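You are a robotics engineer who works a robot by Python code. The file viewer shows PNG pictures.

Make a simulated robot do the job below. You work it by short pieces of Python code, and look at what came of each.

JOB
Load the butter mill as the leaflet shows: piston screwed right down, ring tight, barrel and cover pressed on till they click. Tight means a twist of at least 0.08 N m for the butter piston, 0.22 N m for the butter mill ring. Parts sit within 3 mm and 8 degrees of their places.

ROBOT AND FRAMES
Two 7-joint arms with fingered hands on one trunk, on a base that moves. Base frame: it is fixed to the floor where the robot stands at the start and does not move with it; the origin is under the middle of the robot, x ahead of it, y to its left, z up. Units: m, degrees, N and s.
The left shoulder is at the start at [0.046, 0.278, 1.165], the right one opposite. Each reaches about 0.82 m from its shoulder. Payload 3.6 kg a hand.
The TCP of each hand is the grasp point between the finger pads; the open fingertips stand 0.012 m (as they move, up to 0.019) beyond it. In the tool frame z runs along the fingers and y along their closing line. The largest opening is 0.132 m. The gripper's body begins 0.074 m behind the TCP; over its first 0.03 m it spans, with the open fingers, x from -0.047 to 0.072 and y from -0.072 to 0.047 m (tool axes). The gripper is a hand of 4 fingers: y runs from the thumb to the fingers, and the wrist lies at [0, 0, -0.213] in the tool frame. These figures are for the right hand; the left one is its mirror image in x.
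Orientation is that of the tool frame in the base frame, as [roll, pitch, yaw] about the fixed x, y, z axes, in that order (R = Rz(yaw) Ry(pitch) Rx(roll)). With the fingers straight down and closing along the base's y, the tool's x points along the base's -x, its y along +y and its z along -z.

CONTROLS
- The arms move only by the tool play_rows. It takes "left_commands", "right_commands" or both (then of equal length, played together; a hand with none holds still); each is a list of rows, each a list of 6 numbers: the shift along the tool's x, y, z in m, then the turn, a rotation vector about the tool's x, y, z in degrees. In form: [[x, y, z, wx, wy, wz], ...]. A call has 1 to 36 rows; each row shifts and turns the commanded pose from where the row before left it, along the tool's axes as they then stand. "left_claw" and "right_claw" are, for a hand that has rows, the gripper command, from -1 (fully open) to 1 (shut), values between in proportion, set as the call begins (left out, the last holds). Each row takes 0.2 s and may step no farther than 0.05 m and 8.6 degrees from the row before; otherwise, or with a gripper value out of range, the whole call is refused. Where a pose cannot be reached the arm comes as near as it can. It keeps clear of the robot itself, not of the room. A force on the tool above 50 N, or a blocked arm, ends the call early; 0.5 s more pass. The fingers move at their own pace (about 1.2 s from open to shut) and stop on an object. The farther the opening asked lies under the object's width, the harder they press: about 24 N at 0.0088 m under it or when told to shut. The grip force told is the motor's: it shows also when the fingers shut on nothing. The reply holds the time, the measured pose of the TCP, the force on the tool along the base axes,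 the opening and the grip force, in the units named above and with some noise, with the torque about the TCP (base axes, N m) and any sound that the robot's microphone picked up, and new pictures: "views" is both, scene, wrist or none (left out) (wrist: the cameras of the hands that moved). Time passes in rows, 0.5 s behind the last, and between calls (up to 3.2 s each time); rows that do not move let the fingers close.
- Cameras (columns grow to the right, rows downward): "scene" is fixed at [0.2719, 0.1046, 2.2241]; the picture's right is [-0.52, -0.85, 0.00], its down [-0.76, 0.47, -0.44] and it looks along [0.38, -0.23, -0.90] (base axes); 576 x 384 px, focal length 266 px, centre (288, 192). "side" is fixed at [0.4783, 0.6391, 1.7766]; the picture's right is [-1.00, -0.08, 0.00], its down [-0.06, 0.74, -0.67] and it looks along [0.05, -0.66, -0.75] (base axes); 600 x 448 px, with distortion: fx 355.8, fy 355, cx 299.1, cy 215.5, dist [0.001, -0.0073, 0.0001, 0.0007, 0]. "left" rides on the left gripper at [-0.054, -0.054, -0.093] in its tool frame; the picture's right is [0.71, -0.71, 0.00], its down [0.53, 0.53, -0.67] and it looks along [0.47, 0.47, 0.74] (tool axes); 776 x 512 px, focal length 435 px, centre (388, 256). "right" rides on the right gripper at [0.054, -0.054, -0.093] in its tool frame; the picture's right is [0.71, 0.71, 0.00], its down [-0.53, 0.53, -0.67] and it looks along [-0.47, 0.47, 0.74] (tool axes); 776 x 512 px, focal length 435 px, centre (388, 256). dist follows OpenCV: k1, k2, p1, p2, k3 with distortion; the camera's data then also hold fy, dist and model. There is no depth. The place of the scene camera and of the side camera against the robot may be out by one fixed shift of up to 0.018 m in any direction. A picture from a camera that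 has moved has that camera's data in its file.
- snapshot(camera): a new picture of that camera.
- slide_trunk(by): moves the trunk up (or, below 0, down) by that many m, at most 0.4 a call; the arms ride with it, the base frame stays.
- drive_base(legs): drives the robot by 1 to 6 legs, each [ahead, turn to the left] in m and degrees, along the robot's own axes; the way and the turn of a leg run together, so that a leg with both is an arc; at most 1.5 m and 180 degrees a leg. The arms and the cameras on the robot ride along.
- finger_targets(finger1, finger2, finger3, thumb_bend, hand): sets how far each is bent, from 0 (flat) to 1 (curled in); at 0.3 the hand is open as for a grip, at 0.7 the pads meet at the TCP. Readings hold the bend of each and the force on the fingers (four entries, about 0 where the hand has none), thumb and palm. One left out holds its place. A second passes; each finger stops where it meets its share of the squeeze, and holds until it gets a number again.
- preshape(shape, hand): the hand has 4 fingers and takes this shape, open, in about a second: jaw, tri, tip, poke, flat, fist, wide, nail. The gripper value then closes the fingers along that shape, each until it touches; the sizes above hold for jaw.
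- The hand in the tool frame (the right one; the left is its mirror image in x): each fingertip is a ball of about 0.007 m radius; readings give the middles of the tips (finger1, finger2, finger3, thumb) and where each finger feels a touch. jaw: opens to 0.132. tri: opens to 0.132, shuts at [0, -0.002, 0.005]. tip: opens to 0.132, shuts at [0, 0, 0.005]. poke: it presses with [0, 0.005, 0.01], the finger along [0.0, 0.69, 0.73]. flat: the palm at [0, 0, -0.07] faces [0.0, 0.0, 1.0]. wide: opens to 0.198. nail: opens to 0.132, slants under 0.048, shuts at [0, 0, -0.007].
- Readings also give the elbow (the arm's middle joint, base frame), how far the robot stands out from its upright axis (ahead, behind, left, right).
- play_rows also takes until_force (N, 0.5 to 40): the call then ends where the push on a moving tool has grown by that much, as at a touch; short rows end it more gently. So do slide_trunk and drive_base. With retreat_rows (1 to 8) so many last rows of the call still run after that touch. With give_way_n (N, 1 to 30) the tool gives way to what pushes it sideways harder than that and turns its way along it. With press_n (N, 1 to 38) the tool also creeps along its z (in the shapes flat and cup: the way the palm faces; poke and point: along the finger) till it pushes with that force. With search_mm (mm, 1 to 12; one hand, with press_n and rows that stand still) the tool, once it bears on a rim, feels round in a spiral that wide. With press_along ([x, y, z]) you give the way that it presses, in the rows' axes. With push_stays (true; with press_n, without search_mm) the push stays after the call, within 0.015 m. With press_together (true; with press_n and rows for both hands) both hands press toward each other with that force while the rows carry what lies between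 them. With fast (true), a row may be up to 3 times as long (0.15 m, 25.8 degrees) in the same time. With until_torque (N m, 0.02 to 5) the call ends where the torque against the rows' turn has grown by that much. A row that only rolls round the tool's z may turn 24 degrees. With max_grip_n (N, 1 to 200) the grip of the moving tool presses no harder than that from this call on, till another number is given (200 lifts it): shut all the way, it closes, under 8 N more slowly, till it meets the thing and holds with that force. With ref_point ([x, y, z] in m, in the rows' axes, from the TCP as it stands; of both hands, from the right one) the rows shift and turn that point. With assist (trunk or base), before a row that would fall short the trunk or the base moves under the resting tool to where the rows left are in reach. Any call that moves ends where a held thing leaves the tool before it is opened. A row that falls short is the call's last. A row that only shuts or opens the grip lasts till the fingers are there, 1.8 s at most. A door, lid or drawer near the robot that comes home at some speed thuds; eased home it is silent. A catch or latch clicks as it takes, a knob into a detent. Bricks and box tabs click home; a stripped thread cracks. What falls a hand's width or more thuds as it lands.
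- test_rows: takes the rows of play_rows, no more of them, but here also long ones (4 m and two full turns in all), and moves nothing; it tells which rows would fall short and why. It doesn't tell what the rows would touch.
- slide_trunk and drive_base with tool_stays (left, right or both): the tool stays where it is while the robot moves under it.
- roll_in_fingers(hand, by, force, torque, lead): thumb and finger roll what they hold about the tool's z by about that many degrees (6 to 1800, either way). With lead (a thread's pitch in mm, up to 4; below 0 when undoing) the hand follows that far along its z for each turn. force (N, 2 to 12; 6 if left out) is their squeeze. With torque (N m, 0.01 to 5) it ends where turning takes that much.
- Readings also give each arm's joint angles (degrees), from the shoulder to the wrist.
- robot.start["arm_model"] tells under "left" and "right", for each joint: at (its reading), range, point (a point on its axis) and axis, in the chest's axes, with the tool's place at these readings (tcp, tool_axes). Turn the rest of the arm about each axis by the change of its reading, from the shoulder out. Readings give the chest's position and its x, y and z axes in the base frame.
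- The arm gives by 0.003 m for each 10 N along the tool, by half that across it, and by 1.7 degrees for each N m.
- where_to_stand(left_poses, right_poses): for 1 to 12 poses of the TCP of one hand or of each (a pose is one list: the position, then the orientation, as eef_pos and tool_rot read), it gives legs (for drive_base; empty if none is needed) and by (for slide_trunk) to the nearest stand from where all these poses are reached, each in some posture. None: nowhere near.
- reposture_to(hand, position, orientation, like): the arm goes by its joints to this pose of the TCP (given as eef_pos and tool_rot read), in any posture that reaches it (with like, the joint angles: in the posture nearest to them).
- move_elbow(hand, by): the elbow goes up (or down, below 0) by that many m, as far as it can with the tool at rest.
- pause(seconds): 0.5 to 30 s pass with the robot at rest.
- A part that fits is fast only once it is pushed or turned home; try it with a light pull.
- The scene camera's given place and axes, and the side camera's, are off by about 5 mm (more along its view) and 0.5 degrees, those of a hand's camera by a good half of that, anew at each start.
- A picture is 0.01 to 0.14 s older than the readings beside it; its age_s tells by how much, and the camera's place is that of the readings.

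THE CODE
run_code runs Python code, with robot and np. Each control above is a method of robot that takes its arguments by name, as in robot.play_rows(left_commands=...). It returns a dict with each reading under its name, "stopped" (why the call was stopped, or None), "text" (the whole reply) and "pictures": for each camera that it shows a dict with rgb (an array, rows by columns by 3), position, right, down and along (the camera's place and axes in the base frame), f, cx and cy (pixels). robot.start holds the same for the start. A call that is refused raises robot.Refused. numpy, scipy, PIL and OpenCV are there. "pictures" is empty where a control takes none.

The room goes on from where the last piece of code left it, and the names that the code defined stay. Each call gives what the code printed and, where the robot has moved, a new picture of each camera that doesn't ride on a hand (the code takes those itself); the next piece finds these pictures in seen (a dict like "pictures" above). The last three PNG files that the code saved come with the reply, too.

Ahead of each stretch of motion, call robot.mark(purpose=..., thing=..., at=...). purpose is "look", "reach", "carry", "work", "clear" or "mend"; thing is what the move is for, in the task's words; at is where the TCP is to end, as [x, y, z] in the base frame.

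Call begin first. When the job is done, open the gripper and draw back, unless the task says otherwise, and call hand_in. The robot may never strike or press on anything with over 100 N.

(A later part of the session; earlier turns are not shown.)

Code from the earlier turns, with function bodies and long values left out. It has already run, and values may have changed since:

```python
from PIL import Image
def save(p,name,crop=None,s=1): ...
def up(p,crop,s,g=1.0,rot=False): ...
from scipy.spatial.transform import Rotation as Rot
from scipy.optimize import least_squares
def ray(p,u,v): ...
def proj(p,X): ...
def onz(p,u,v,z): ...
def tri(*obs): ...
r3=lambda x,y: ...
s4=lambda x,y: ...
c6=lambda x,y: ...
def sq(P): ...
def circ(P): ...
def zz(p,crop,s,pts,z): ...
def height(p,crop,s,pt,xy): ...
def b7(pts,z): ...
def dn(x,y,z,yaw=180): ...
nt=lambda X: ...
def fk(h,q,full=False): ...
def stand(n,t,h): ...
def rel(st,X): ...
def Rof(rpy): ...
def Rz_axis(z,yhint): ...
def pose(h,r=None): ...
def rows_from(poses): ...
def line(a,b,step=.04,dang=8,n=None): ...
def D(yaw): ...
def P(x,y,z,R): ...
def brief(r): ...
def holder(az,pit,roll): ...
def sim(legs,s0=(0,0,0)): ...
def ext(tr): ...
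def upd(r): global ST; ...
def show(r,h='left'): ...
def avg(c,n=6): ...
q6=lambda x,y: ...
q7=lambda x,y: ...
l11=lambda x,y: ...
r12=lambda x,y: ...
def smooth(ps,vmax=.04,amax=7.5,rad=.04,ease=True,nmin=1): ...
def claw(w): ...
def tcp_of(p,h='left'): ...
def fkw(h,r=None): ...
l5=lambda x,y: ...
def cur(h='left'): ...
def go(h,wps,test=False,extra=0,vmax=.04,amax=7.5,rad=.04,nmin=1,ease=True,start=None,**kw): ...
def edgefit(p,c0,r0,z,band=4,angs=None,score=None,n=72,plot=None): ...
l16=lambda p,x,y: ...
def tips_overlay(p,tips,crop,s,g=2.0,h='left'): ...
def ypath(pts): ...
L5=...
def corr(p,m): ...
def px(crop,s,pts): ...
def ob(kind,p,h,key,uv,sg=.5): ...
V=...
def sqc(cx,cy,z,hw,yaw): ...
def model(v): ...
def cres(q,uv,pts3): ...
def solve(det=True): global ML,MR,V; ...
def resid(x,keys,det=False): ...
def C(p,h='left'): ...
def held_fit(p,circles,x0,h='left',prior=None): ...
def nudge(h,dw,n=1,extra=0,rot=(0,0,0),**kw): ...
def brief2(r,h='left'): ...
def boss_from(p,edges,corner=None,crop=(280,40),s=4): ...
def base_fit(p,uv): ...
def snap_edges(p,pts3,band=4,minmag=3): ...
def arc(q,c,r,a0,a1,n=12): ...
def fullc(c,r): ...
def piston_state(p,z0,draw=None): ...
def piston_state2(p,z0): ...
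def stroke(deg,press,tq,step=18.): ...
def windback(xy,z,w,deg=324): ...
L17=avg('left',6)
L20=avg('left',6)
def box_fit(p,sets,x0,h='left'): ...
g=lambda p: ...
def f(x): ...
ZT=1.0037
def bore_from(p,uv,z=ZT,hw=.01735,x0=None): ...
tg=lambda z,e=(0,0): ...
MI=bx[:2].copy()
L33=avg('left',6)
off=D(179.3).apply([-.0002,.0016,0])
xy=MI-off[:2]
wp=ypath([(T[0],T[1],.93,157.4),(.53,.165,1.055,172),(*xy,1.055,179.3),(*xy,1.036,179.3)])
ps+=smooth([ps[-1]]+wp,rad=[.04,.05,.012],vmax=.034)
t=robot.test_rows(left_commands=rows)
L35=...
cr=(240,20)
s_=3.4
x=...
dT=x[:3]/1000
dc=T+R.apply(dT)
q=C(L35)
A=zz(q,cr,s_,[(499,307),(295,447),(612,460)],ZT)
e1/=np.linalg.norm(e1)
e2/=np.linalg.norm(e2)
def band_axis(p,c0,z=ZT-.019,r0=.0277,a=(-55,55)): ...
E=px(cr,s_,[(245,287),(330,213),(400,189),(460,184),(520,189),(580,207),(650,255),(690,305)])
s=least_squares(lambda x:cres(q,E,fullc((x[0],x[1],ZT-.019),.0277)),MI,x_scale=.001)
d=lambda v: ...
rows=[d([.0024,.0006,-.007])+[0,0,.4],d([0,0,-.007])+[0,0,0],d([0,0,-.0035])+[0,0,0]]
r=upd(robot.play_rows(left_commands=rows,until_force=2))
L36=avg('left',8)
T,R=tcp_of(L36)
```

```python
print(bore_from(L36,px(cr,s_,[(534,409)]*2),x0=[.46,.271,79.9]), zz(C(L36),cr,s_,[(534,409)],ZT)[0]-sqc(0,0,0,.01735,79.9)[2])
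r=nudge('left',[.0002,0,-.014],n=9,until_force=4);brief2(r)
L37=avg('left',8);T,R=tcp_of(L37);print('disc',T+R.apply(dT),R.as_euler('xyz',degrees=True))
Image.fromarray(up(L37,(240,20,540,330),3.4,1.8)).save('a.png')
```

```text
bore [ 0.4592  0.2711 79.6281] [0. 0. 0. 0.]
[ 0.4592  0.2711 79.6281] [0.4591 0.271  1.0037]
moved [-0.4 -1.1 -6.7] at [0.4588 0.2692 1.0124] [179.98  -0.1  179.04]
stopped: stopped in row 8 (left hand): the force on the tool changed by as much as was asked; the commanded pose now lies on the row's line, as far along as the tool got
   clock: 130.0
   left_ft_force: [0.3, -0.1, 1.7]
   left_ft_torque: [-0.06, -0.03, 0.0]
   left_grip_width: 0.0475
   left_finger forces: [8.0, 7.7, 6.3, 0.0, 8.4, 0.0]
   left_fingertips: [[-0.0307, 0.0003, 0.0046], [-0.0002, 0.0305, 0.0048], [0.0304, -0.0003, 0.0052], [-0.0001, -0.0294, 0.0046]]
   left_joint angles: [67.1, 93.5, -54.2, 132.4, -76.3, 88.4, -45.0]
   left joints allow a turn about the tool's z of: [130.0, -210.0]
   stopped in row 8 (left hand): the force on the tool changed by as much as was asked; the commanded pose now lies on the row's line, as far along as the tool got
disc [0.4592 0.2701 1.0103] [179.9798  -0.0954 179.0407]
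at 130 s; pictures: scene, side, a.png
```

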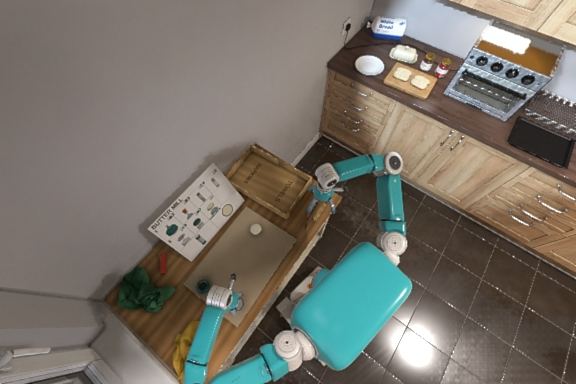

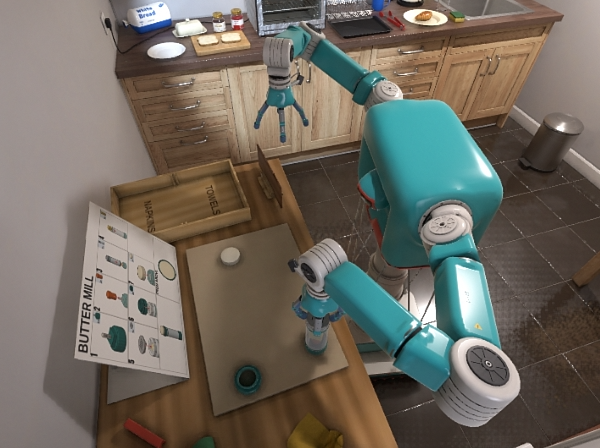

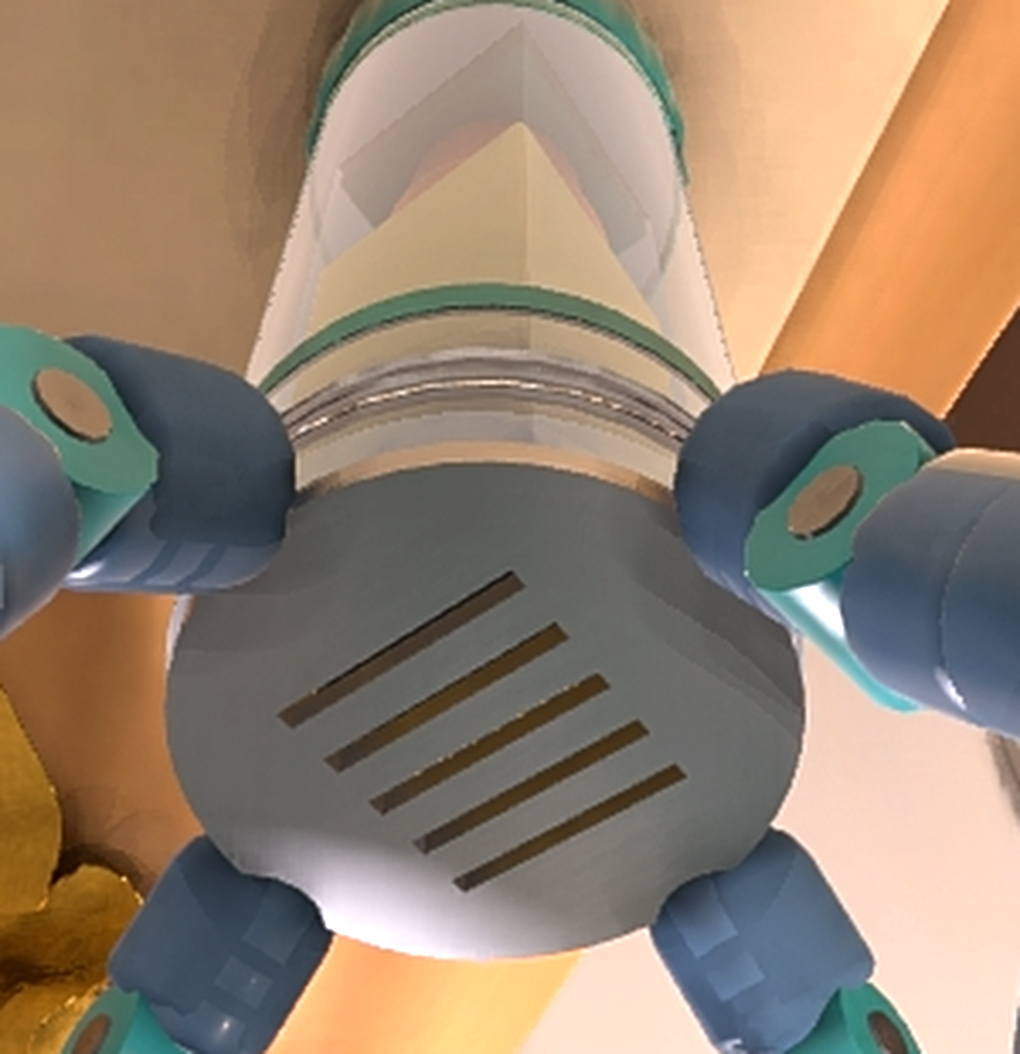

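```python
robot.mark(purpose='clear',thing='slotted disc',at=[.459,.27,1.05])
r=upd(robot.play_rows(left_commands=[[0.]*6],left_claw=claw(.07)));brief2(r)
L38=avg('left',8);print(cur()[0]);Image.fromarray(up(L38,(240,20,540,330),3.4,1.8)).save('a.png')
```

```text
stopped: None
   clock: 131.1
   left_ft_force: [-0.3, 0.4, -0.3]
   left_mean force: [0.15, -0.4, 1.23]
   left_ft_torque: [-0.02, 0.03, -0.01]
   left_grip_width: 0.069
   left_finger forces: [0.1, 0.1, 0.1, 0.0, 0.0, 0.0]
   left_fingertips: [[-0.0414, -0.0002, 0.0049], [0.0002, 0.0411, 0.0055], [0.0416, 0.0, 0.0042], [-0.0001, -0.0408, 0.0053]]
   left_joint angles: [67.0, 93.4, -54.2, 132.4, -76.4, 88.4, -44.9]
   left joints allow a turn about the tool's z of: [130.0, -210.0]
[0.4596 0.2708 1.0118]
at 131 s; pictures: scene, side, a.png
```

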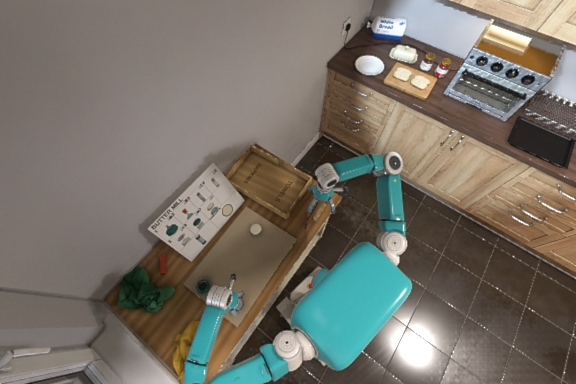

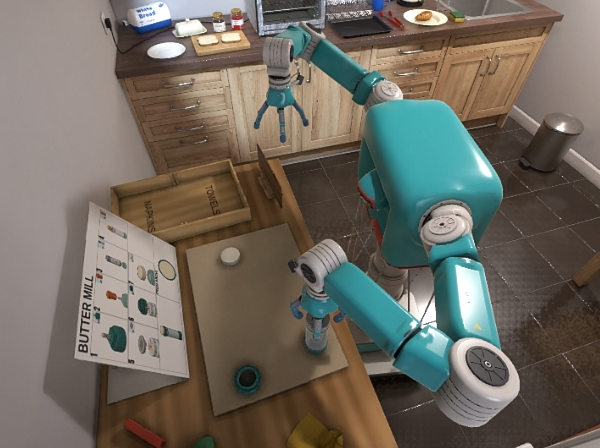

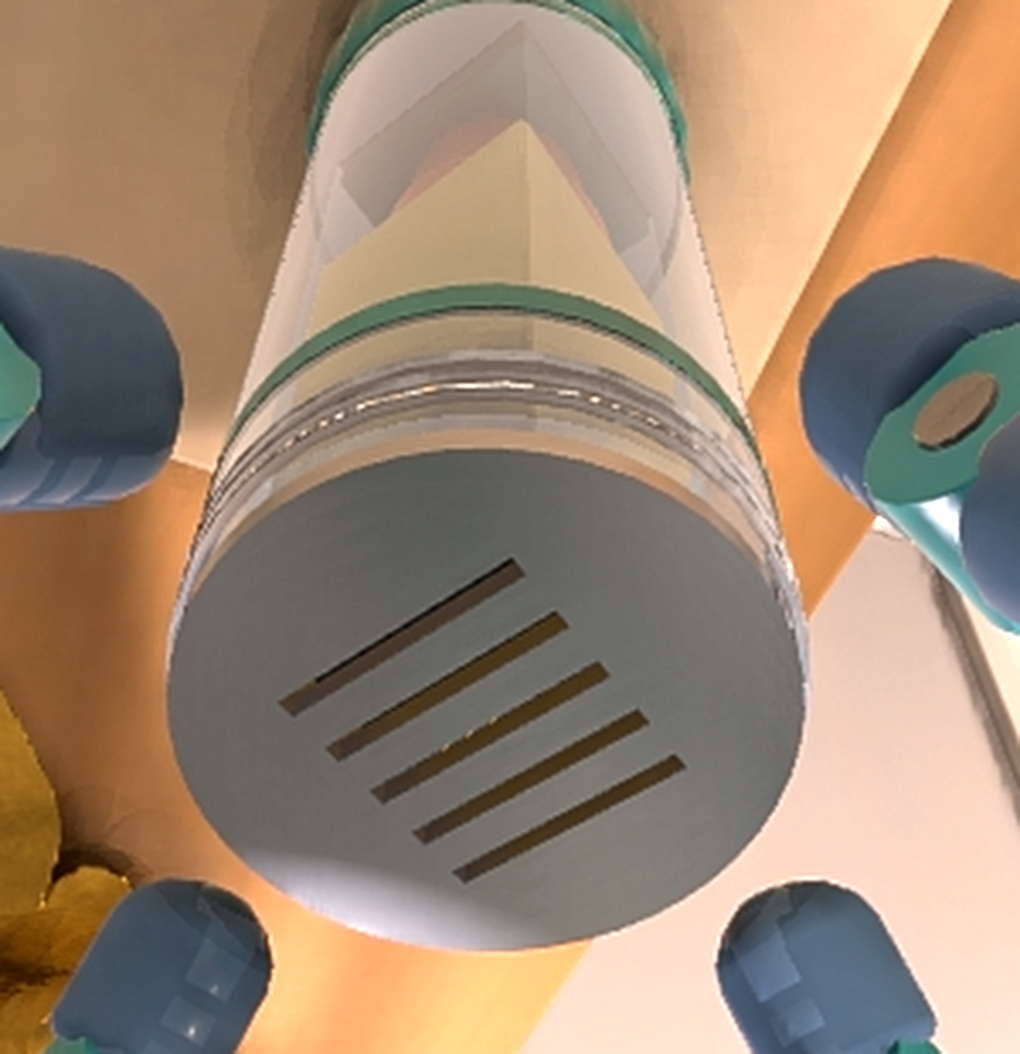

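```python
Image.fromarray(up(L38,(330,95,440,175),10,1.8)).save('a.png')
Image.fromarray(up(L37,(330,95,440,175),10,1.8)).save('b.png')
def disc_fit(p,x0,tilt=True):
    q=C(p);x=np.r_[np.array(x0)*1000,0,0]
    cv=lambda x,P_:x[:3]/1000+Rot.from_rotvec(np.radians([x[3],x[4],0])).apply(P_)
    for band in (6,3,2):
        c=x[:3]/1000;a=np.vstack([arc(q,c,.027,85,275,40)]);E1=snap_edges(q,cv(x,a-c),band)
        a=arc(q,c,.027,-45,45,16);E2=snap_edges(q,cv(x,a-c),2);E=np.vstack([E1,E2]) if len(E2) else E1
        s=least_squares(lambda x:np.r_[cres(q,E,cv(x,fullc((0,0,0),.027))),x[3:]*(0.1 if tilt else 10)],x,loss='soft_l1',f_scale=.5);x=s.x
    print('disc',x[:3]/1000,x[3:],len(E),np.std(s.fun).round(2),'rel TCP',x[:3]/1000-tcp_of(p)[0]);return x
disc_fit(L33,[.646,-.0167,.863],False);disc_fit(L38,[.4595,.2713,1.008],False);disc_fit(L38,[.4595,.2713,1.008]);band_axis(L38,[.460,.2717])
```

```text
disc [ 0.6456 -0.0168  0.8639] [ 0.0004 -0.0055] 56 0.1 rel TCP [ 0.0006  0.0002 -0.0022]
disc [0.4599 0.2712 1.0091] [0.0631 0.0176] 56 0.29 rel TCP [ 0.0003  0.0004 -0.0027]
disc [0.4597 0.2714 1.0087] [0.6278 0.2498] 56 0.12 rel TCP [ 0.0001  0.0006 -0.0031]
band axis [0.4593 0.2717] 24 0.7
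at 131 s; pictures: a.png, b.png
```

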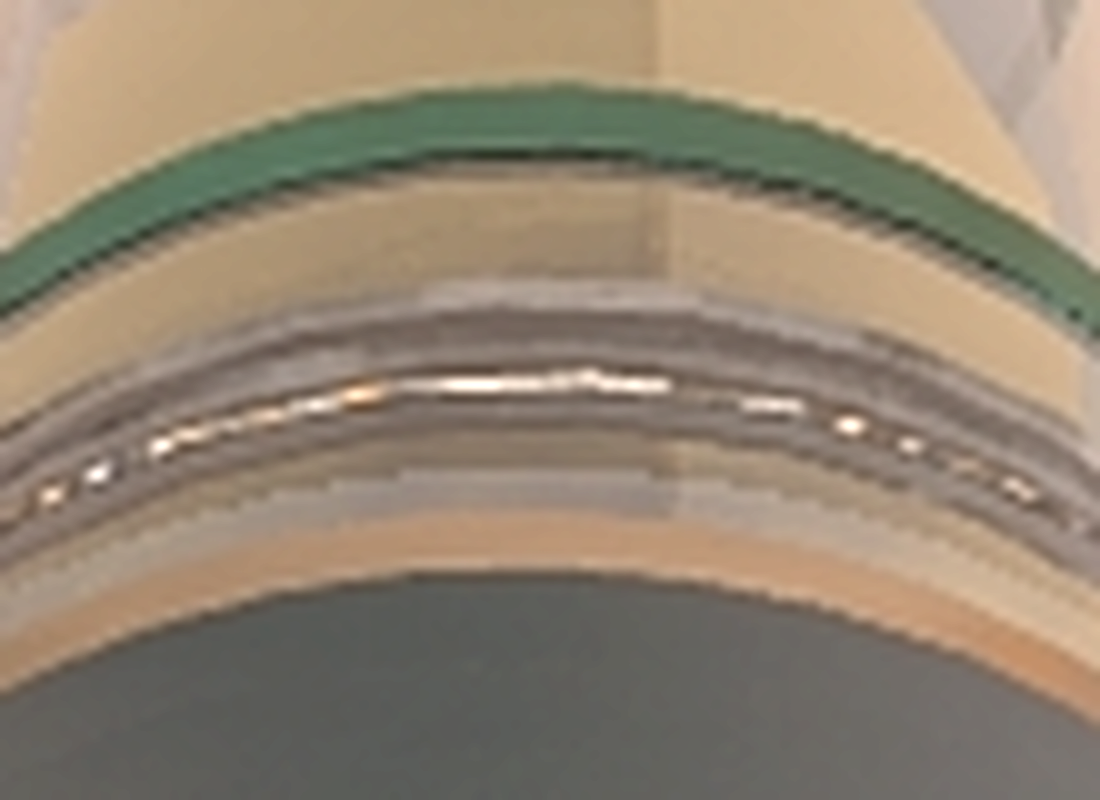

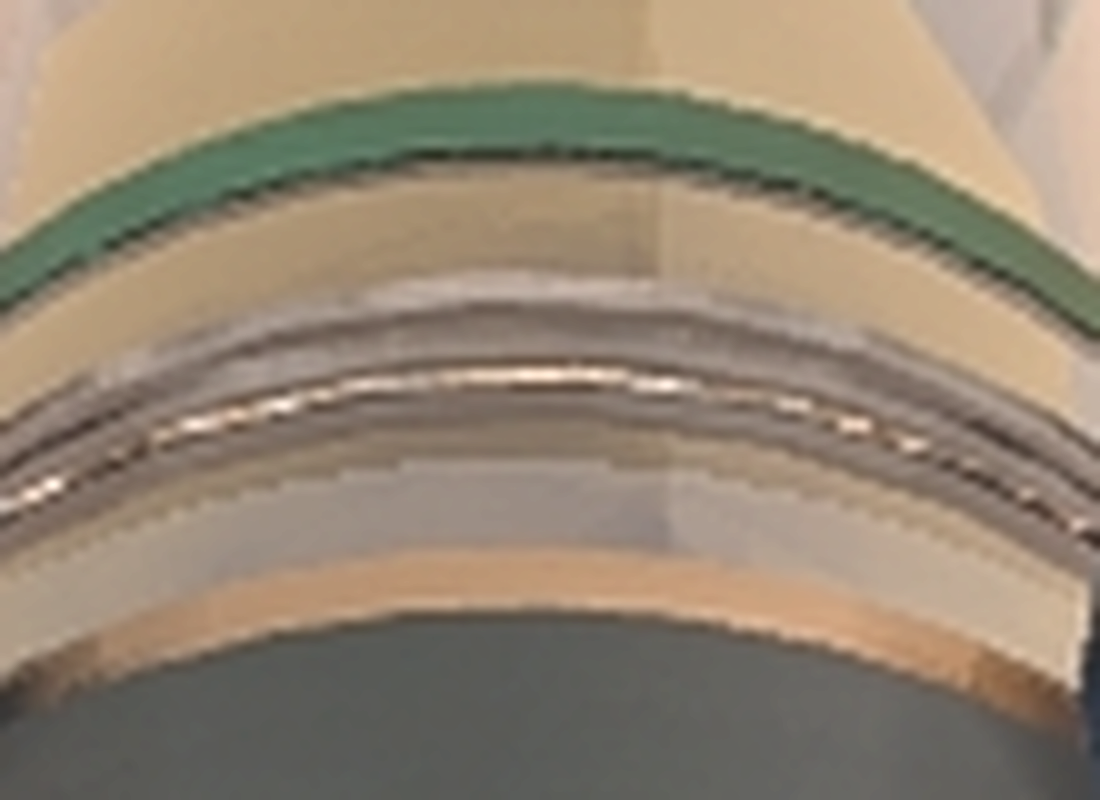

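```python
MI=np.array([.4595,.2712])
q=C(L5)
print(circ([onz(q,x/1.6,y/1.6,.879) for x,y in [(1072,405),(1090,368),(1130,348),(1170,344),(1188,358),(1170,395),(1125,418),(1085,420)]]))
RI=np.array([.6225,.372]);T,R=cur()
robot.mark(purpose='reach',thing='butter mill ring',at=[.6225,.372,.869])
wp=ypath([(T[0],T[1],1.055,181),(.54,.32,1.05,215),(*RI,.98,262),(*RI,.925,280)])
t=go('left',wp,test=True,rad=[.02,.04,.04],amax=8.2)
if 'every row' in t['text']:
    r=go('left',wp,rad=[.02,.04,.04],vmax=.036,amax=8.2,w=.09);brief2(r);print(r['left_elbow'])
    L39=avg('left',6);Image.fromarray(up(L39,(260,20,520,280),4,2.2)).save('a.png');save(L39,'b.png',s=1.5)
```

```text
(array([0.6118, 0.3734]), np.float64(35.7), array([ 0.2,  0. , -0.8,  0.2,  0.6, -0.2, -0.7,  0.6]))
15 rows: every row is in reach
at [0.6219 0.3704 0.9245] [-179.74    0.1   -80.02] err mm [-0.6 -1.6 -0.5]
stopped: None
   clock: 134.6
   left_ft_force: [0.2, 0.4, 0.6]
   left_ft_torque: [0.0, -0.01, -0.01]
   left_grip_width: 0.0879
   left_finger forces: [0.0, 0.0, 0.1, 0.0, 0.2, 0.0]
   left_fingertips: [[-0.0508, -0.0002, 0.0046], [0.0009, 0.051, 0.0049], [0.0522, 0.0, 0.0047], [0.0001, -0.0505, 0.0052]]
   left_joint angles: [65.8, 71.3, -63.7, 85.9, -90.2, 85.3, 28.1]
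   left joints allow a turn about the tool's z of: [200.0, -140.0]
[0.3398, 0.4281, 1.1636]
at 135 s; pictures: scene, side, a.png, b.png
```

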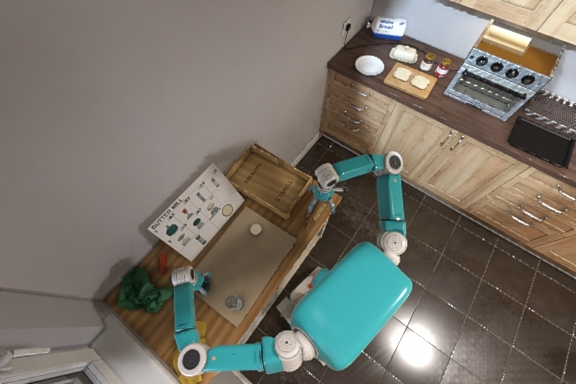

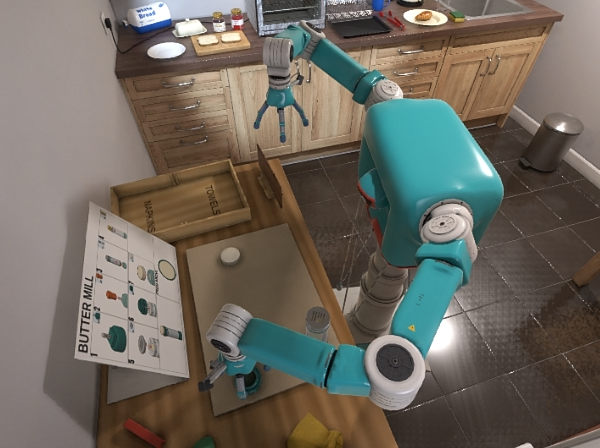

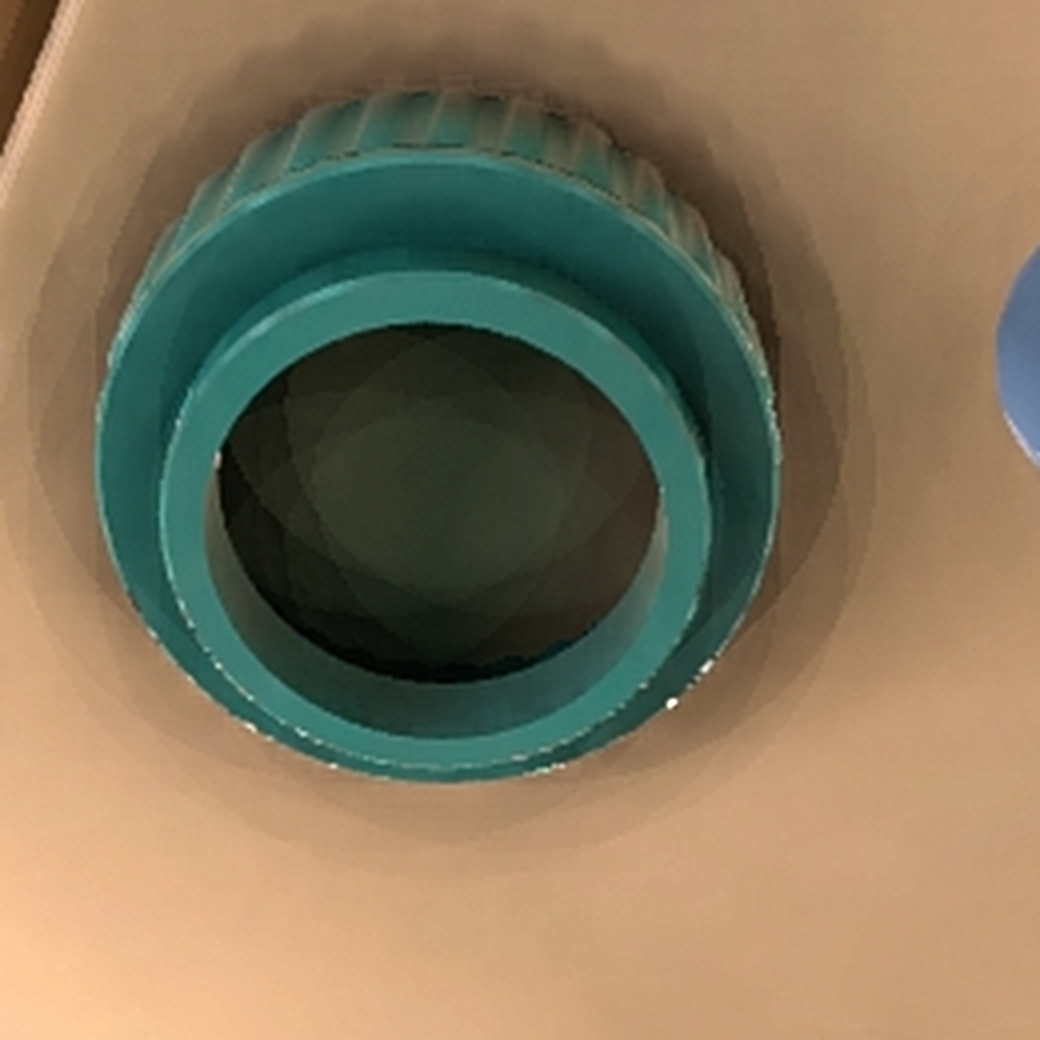

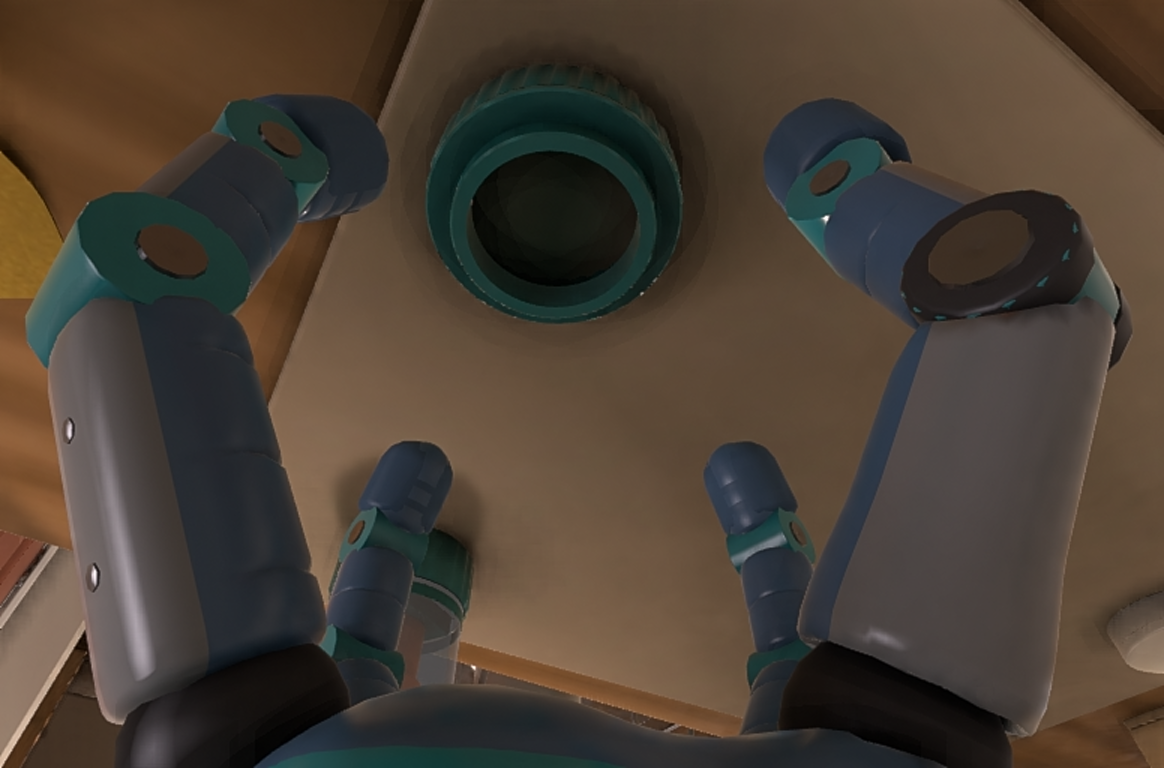

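```python
cr=(260,20)
ringobs=[(L39,'bot',px(cr,4,[(205,185),(310,115),(440,88),(575,115),(685,205)])),
(L39,'sh',px(cr,4,[(96,460),(150,290),(280,180),(430,146),(580,180),(720,300),(780,465),(720,660),(600,755),(450,784),(290,750),(160,645)])),
(L39,'co',px(cr,4,[(160,520),(215,365),(320,288),(435,270),(560,295),(660,375),(712,520),(665,665),(560,748),(440,768),(310,738),(205,650)])),
(L39,'in',px(cr,4,[(205,530),(250,400),(340,338),(435,323),(540,345),(625,412),(666,520),(630,645),(540,720),(435,741),(330,715),(245,648)])),
(L5,'in',px((0,0),1.6,[(1070,403),(1088,369),(1128,348),(1168,344),(1187,357)])),
(L5,'co',px((0,0),1.6,[(1057,405),(1075,362),(1125,335),(1175,332),(1203,355),(1185,402),(1130,436),(1080,436)])),
(L5,'bot',px((0,0),1.6,[(1022,340),(1065,298),(1125,277),(1175,280)])),
(L20,'in',px((0,0),1.6,[(145,245),(160,225),(190,223),(215,238)])),
(L17,'in',px((0,0),1.6,[(328,474),(342,457),(370,453),(398,463)]))]
def f(x):
    out=[]
    M=dict(bot=(V['zm'],x[2]),sh=(x[3],x[4]),co=(x[5],x[6]),**{'in':(x[5],x[7])})
    for p,k,uv in ringobs: out.append(cres(C(p),uv,fullc((x[0],x[1],M[k][0]),M[k][1])))
    return np.concatenate(out)
s=least_squares(f,[.618,.374,.0325,.872,.032,.879,.025,.02],loss='soft_l1',x_scale=.001);RG=s.x;print(RG,s.fun.round(1))
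```

```text
[0.6175 0.3748 0.0325 0.8695 0.0322 0.8767 0.0251 0.0209] [ 0.  -0.   0.6  1.2 -1.1 -0.3 -0.5  0.3  0.9  0.4 -1.2 -0.7  0.3  0.7 -0.2  0.2 -0.   0.1 -0.1  0.4 -0.   1.1  0.7 -0.1 -0.2  0.3 -0.4 -0.1  0.1
  0.4  0.1 -0.4 -0.8  0.   0.3 -0.  -0.1  0.8  1.4  1.4  1.6 -1.7  0.4 -0.6 -2.  -5.7 -1.4  3.6  2.3 -0.9 -6.1 -2.8  0.3 -0.9 -2.1 -0.5 -0.8  0.6
 -3.6 -1.5  0.3 -1.6  0.9  1.1  1.4  0.9]
at 135 s; pictures: none, as the robot has not moved
```

```python
RI=RG[:2].copy()
r=go('left',[P(RI[0]-.0003,RI[1]-.0007,.90,D(280)),P(RI[0]-.0003,RI[1]-.0007,.870,D(280))],vmax=.02,rad=.01)
T,R=cur()
if abs(T[2]-.870)<.0028 and np.linalg.norm(T[:2]-RI)<.004:
    r=upd(robot.play_rows(left_commands=[[0.]*6]*2,left_claw=1.0,max_grip_n=200));brief2(r);print(r.get('left_touch'),r['left_gripper_force'])
L40=avg('left',6);print(cur()[0]);Image.fromarray(up(L40,(220,60,560,400),3,2.2)).save('b.png')
```

```text
at [0.6181 0.3733 0.87  ] [179.98  -0.19 -80.07] err mm [ 0.9 -0.8  0. ]
stopped: None
   clock: 137.9
   left_ft_force: [0.7, 0.2, 0.6]
   left_mean force: [0.32, -0.02, -0.3]
   left_ft_torque: [-0.01, 0.0, -0.01]
   left_grip_width: 0.0592
   left_finger forces: [20.2, 20.7, 20.5, 0.1, 21.9, 0.1]
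   left_fingertips: [[-0.0362, 0.0002, 0.0037], [-0.0005, 0.0361, 0.0054], [0.036, -0.0006, 0.0052], [0.0002, -0.0353, 0.0051]]
   left_joint angles: [60.9, 69.0, -65.3, 84.1, -92.8, 79.7, 27.1]
   left joints allow a turn about the tool's z of: [200.0, -140.0]
[[-0.0322, 0.0007, 0.0043], [0.0011, 0.0334, 0.0047], [0.032, -0.0009, 0.0052], [-0.0011, -0.0323, 0.0046]] 23.8
[0.6181 0.3734 0.8704]
at 138 s; pictures: scene, side, b.png
```

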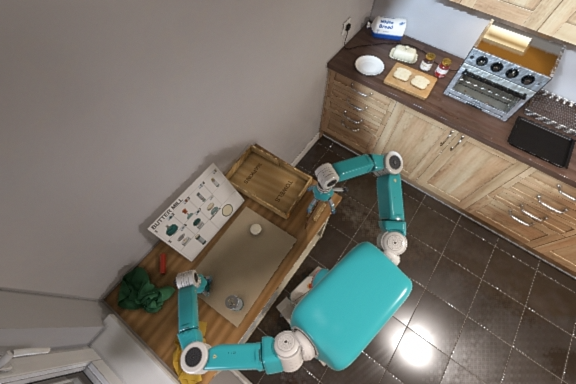

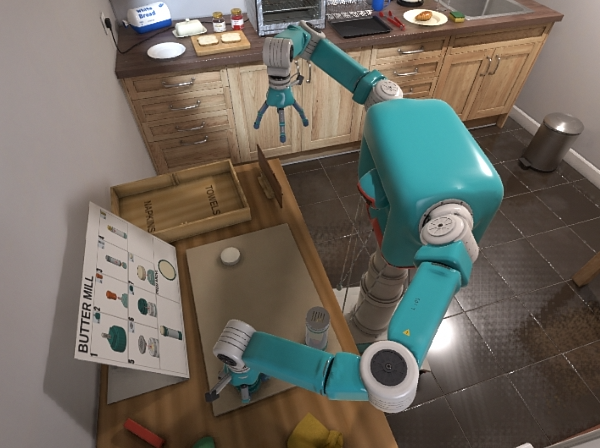

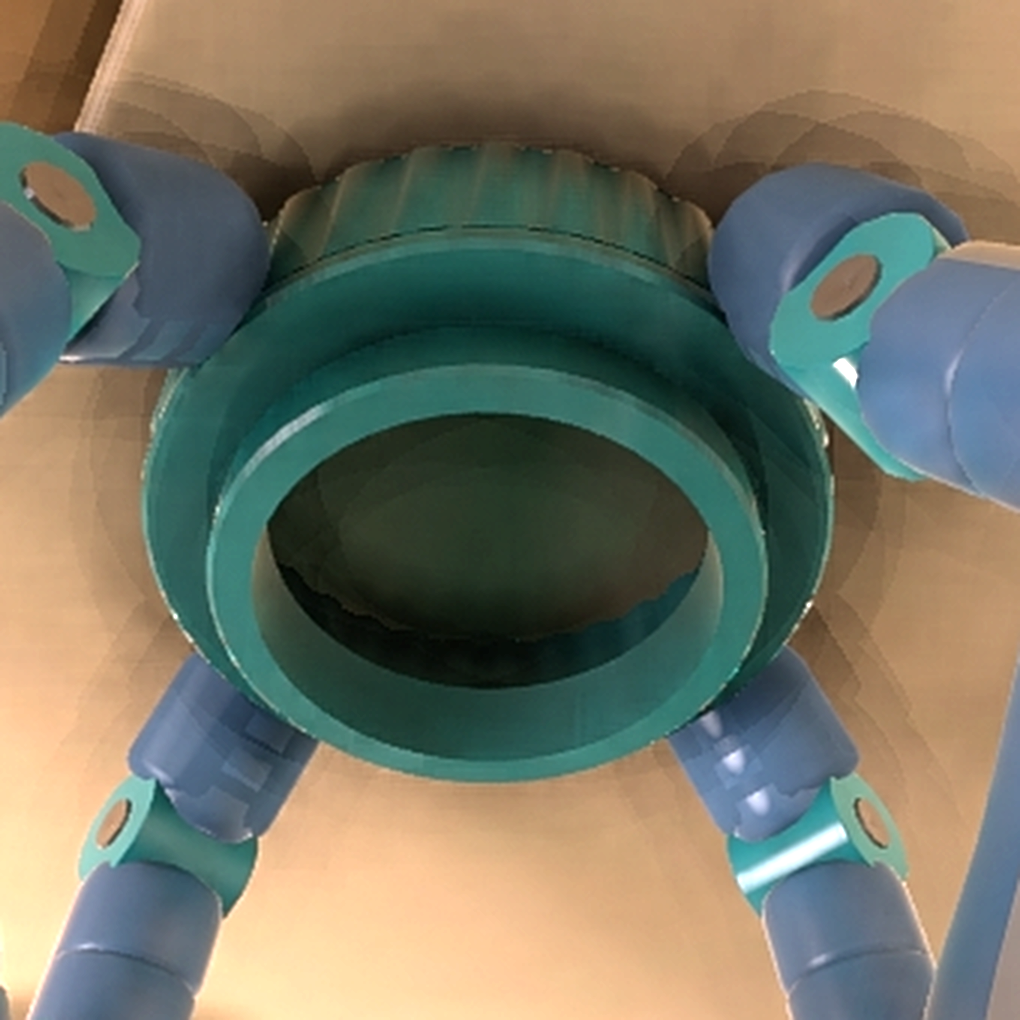

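```python
T,R=cur()
robot.mark(purpose='carry',thing='butter mill ring',at=[float(MI[0]),float(MI[1]),1.016])
wp=ypath([(T[0],T[1],.97,300),(.555,.335,1.062,335),(*MI,1.062,376),(*MI,1.038,383)])
t=go('left',wp,test=True,rad=[.04,.04,.018],amax=8.2)
if 'every row' in t['text']:
    r=go('left',wp,rad=[.04,.04,.018],vmax=.034,amax=8.2,extra=1);brief2(r);print(r['left_elbow'])
    L41=avg('left',8);Image.fromarray(up(L41,(240,20,540,340),3.3,2.0)).save('a.png')
```

```text
15 rows: every row is in reach
at [0.4581 0.2716 1.0382] [179.86  -0.07  22.94] err mm [-1.4  0.4  0.2]
stopped: None
   clock: 141.4
   left_ft_force: [0.6, -0.6, -0.5]
   left_ft_torque: [0.03, 0.0, -0.01]
   left_grip_width: 0.0592
   left_finger forces: [20.2, 20.7, 20.3, 0.0, 21.7, 0.0]
   left_fingertips: [[-0.0362, 0.0002, 0.0037], [-0.0005, 0.0361, 0.0054], [0.036, -0.0006, 0.0052], [0.0002, -0.0353, 0.0051]]
   left_joint angles: [75.6, 95.4, -58.9, 131.2, -71.9, 89.8, 157.6]
   left joints allow a turn about the tool's z of: [330.0, -10.0]
[0.2338, 0.4544, 1.2475]
at 141 s; pictures: scene, side, a.png
```

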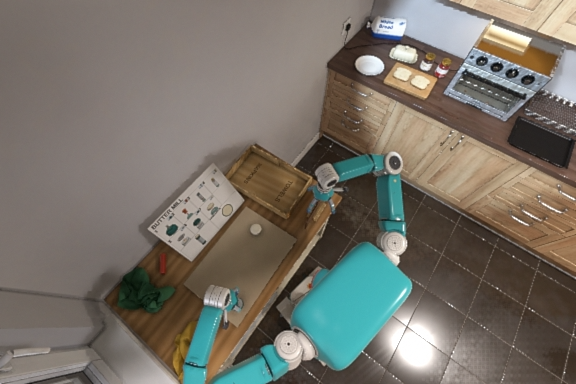

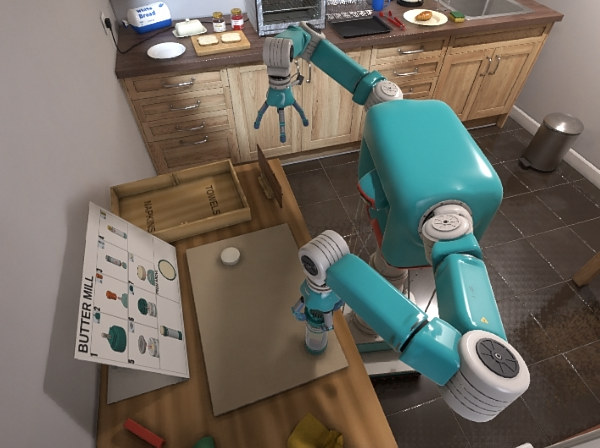

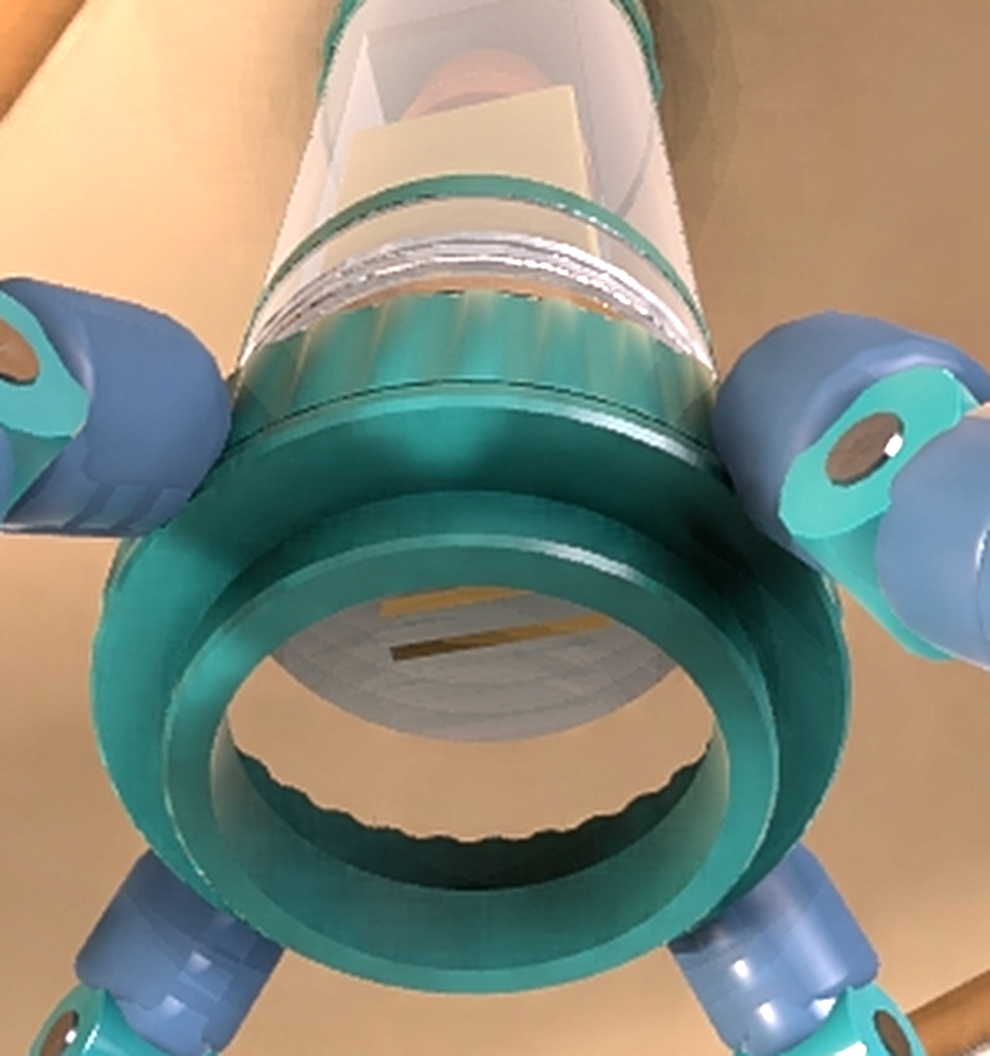

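```python
cr=(240,20);s_=3.3
x=held_fit(L41,[(0,RG[7],px(cr,s_,[(211,770),(260,660),(360,603),(470,585),(590,607),(690,680),(731,780),(690,880),(590,948),(475,971),(350,945),(250,865)])),
 (0,RG[6],px(cr,s_,[(165,770),(780,770),(475,993),(330,963),(630,955)])),
 (RG[5]-RG[3],RG[4],px(cr,s_,[(91,690),(850,690),(470,380),(300,420),(640,420),(130,820),(810,820)]))],[0,0,-6.5,0,0],prior=[4,4,4,3,3])
T,R=tcp_of(L41);RrT=Rot.from_rotvec(np.radians([x[3],x[4],0]));rT=x[:3]/1000+RrT.apply([0,0,RG[5]-V['zm']]);print('ring bottom',T+R.apply(rT),rT,(R*RrT).apply([0,0,1]))
q=C(L41)
E=px(cr,s_,[(275,657),(340,708),(410,733),(480,742),(560,732),(620,706),(678,665)])
s=least_squares(lambda x:cres(q,E,fullc((x[0],x[1],1.0072),.027)),MI,x_scale=.001);print('disc',s.x,s.fun.round(1))
band_axis(L41,MI)
```

```text
fit [-0.4077  0.0639 -8.2821 -0.1221 -0.3513] sd [0.1994 0.1951 0.333  0.5016 0.4791] res [-1.1 -0.8  1.2  1.1  0.7  1.5 -1.5 -1.6 -2.1 -3.3 -1.7  1.7  1.9 -0.1  0.3  2.1  3.2  1.   1.8 -5.8 -0.8 -1.4 -0.5  2.  -0.1  0.  -0.4 -0.  -0.1]
ring bottom [0.4576 0.2712 1.0238] [-0.0005  0.0001  0.0144] [-0.0028 -0.0062 -1.    ]
disc [0.4582 0.2712] [-0.3  0.3 -0.1  0.1  0.3 -0.4 -0. ]
band axis [0.459  0.2702] 23 0.64
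at 141 s; pictures: none, as the robot has not moved
```

```python
T,R=cur()
d=lambda v:[float(x) for x in R.inv().apply(v)]
rows=[d([.0008,-.0004,-.005])+[0,0,0],d([0,0,-.005])+[0,0,0]]+[d([0,0,-.002])+[0,0,0]]*12
r=upd(robot.play_rows(left_commands=rows,until_force=4));brief2(r)
L42=avg('left',8);T,R=tcp_of(L42);print('ring bottom',T+R.apply(rT),R.as_euler('xyz',degrees=True))
Image.fromarray(up(L42,(240,20,540,340),3.3,2.0)).save('a.png');band_axis(L42,MI)
```

```text
stopped: stopped in row 10 (left hand): the force on the tool changed by as much as was asked; the commanded pose now lies on the row's line, as far along as the tool got
   clock: 143.8
   left_ft_force: [0.2, -0.4, 2.3]
   left_ft_torque: [0.06, 0.02, -0.03]
   left_grip_width: 0.0592
   left_finger forces: [20.5, 21.5, 21.2, 0.1, 22.5, 0.0]
   left_fingertips: [[-0.0362, 0.0002, 0.0037], [-0.0005, 0.0361, 0.0054], [0.0348, 0.0004, 0.005], [0.0002, -0.0353, 0.0051]]
   left_joint angles: [73.0, 94.9, -60.0, 132.4, -75.0, 87.2, 158.1]
   left joints allow a turn about the tool's z of: [330.0, -10.0]
   stopped in row 10 (left hand): the force on the tool changed by as much as was asked; the commanded pose now lies on the row's line, as far along as the tool got
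ring bottom [0.4583 0.27   1.0034] [179.9215  -0.1312  22.761 ]
band axis [0.4595 0.271 ] 18 1.01
at 144 s; pictures: scene, side, a.png
```

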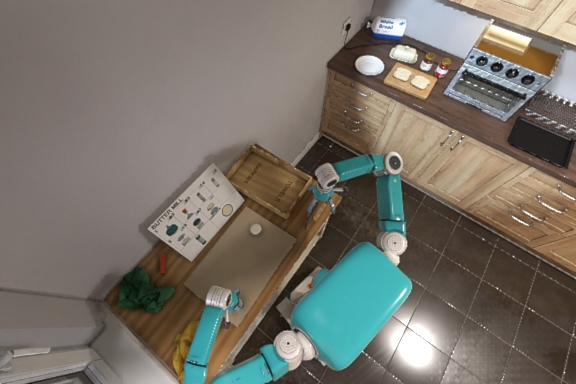

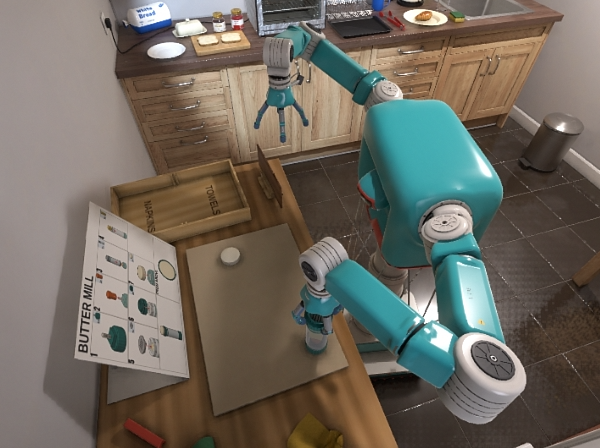

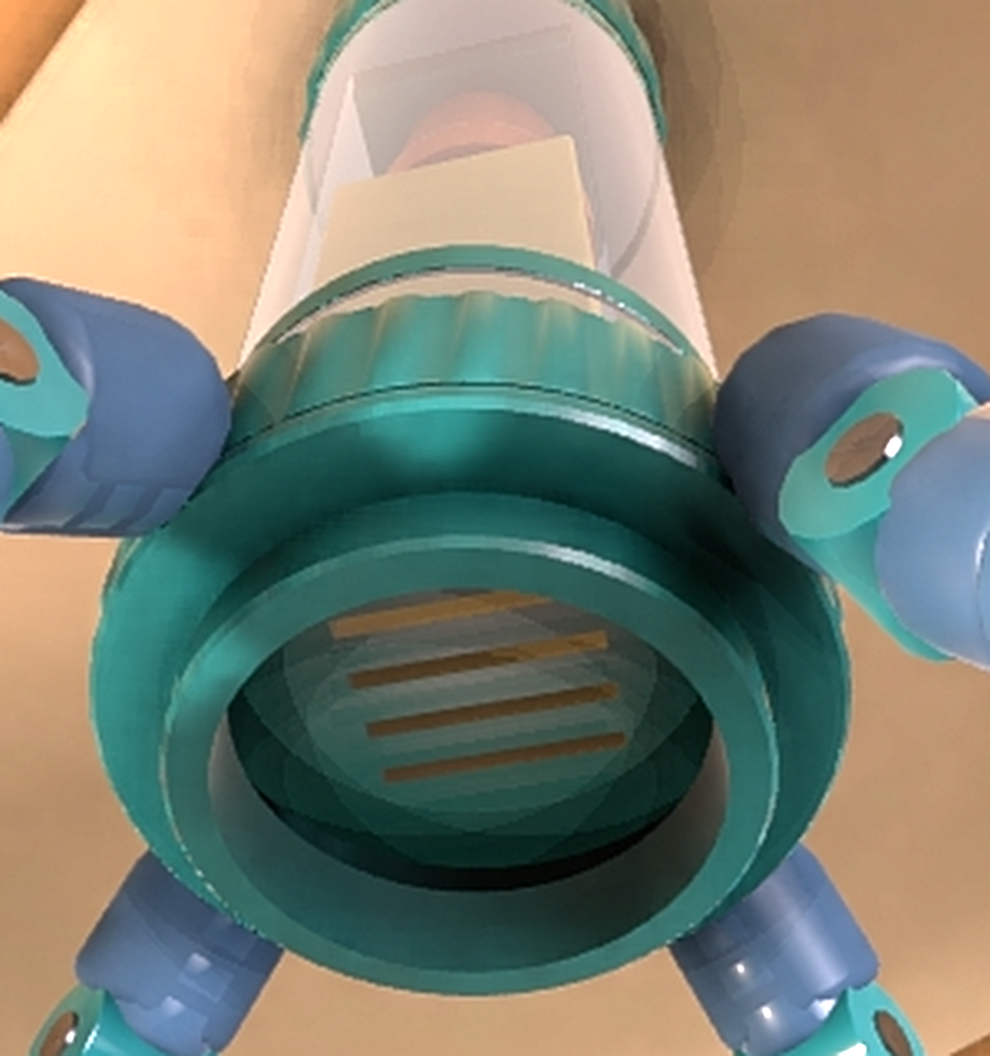

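```python
q=C(L42);T,R=tcp_of(L42)
for z in (1.006,1.007,1.008):
    A=zz(q,cr,s_,[(350,682),(607,638),(385,778),(624,738)],z);print(z,(A[0]+A[1])/2,np.linalg.norm(A[0]-A[1]),np.linalg.norm(A[2]-A[3]),np.degrees(np.arctan2(*(A[1]-A[0])[1::-1]))%90)
def ring_fit(p,x0=None):
    q=C(p);T,R=tcp_of(p);x=np.r_[(T+R.apply([0,0,-.008]))*1000,0,0] if x0 is None else x0
    cv=lambda x,P_:x[:3]/1000+Rot.from_rotvec(np.radians([x[3],x[4],0])).apply(P_)
    for band in (5,3,2):
        c=x[:3]/1000
        spec=[(0,RG[7],(-70,70,20)),(0,RG[6],(150,210,10)),(RG[3]-RG[5],RG[4],(75,115,6)),(RG[3]-RG[5],RG[4],(-115,-75,6))]
        E=[snap_edges(q,cv(x,arc(q,c+[0,0,dz],r_,*a)-c),band,1.5) for dz,r_,a in spec]
        f=lambda x:np.concatenate([cres(q,e,cv(x,fullc((0,0,dz),r_))) for e,(dz,r_,a) in zip(E,spec) if len(e)]+[x[3:]*.3])
        s=least_squares(f,x,loss='soft_l1',f_scale=.5);x=s.x
    print('ring top',x[:3]/1000,x[3:].round(2),[len(e) for e in E],np.std(s.fun).round(2),'rel TCP',R.inv().apply(x[:3]/1000-T));return x
ring_fit(L40);ring_fit(L41);x=ring_fit(L42)
print(tcp_of(L40)[0],RG)
```

```text
1.006 [0.4596 0.2699 1.006 ] 0.024458438497738415 0.0240961938703137 80.03633455317717
1.007 [0.459  0.2702 1.007 ] 0.024228951855515 0.02387010606744056 80.03633455317706
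1.008 [0.4583 0.2705 1.008 ] 0.023999465213291576 0.023644018264567312 80.03633455317706
ring top [0.6173 0.3729 0.8775] [-0.18  0.5 ] [19, 10, 6, 6] 0.51 rel TCP [ 0.0003  0.0009 -0.0071]
ring top [0.4583 0.2711 1.0459] [-0.61  0.06] [20, 10, 6, 6] 0.51 rel TCP [-0.      0.0005 -0.0077]
ring top [0.4592 0.2696 1.0254] [-0.33 -0.24] [19, 10, 6, 6] 0.43 rel TCP [ 0.0001  0.0008 -0.0076]
[0.6181 0.3734 0.8704] [0.6175 0.3748 0.0325 0.8695 0.0322 0.8767 0.0251 0.0209]
at 144 s; pictures: none, as the robot has not moved
```

```python
robot.mark(purpose='work',thing='butter mill ring',at=[float(MI[0]),float(MI[1]),1.009])
def turn(deg,press,tq,rp,step=18.,pre=2):
    n=int(np.ceil((deg-16)/step));rows=[[0.]*6]*pre+[[0,0,0,0,0,8.]]+[[0,0,0,0,0,(deg-16)/n]]*n+[[0,0,0,0,0,8.]]
    z0=cur()[0][2]
    r=upd(robot.play_rows(left_commands=rows,ref_point=rp,press_n=press,until_torque=tq));brief2(r)
    T,R=cur();print(T,R.as_euler('xyz',degrees=True),'sank',z0-T[2]);return r
turn(320,14,.25,[0.,.0006,0.],step=16)
L43=avg('left',8);ring_fit(L43);band_axis(L43,MI);Image.fromarray(up(L43,(240,20,540,340),3.3,2.0)).save('a.png')
```

```text
stopped: None
   clock: 148.9
   left_ft_force: [-0.2, 0.3, 13.0]
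   left_ft_torque: [0.06, 0.06, 0.03]
   left_grip_width: 0.0595
   left_finger forces: [21.3, 22.4, 21.4, 0.1, 24.0, 0.0]
   left_fingertips: [[-0.0362, 0.0002, 0.0037], [0.0002, 0.0359, 0.0045], [0.0348, -0.0003, 0.0036], [0.0002, -0.0353, 0.0051]]
   left_joint angles: [55.1, 89.7, -38.8, 131.6, -77.5, 94.5, -159.7]
   left joints allow a turn about the tool's z of: [10.0, -330.0]
[0.4568 0.2705 1.015 ] [-179.9388   -0.2023   63.1235] sank 0.0027643300356867684
ring top [0.4577 0.2702 1.0232] [ 0.25 -0.28] [19, 10, 6, 6] 0.49 rel TCP [ 0.0002  0.0009 -0.0082]
band axis [0.4585 0.2714] 15 0.86
at 149 s; pictures: scene, side, a.png
```

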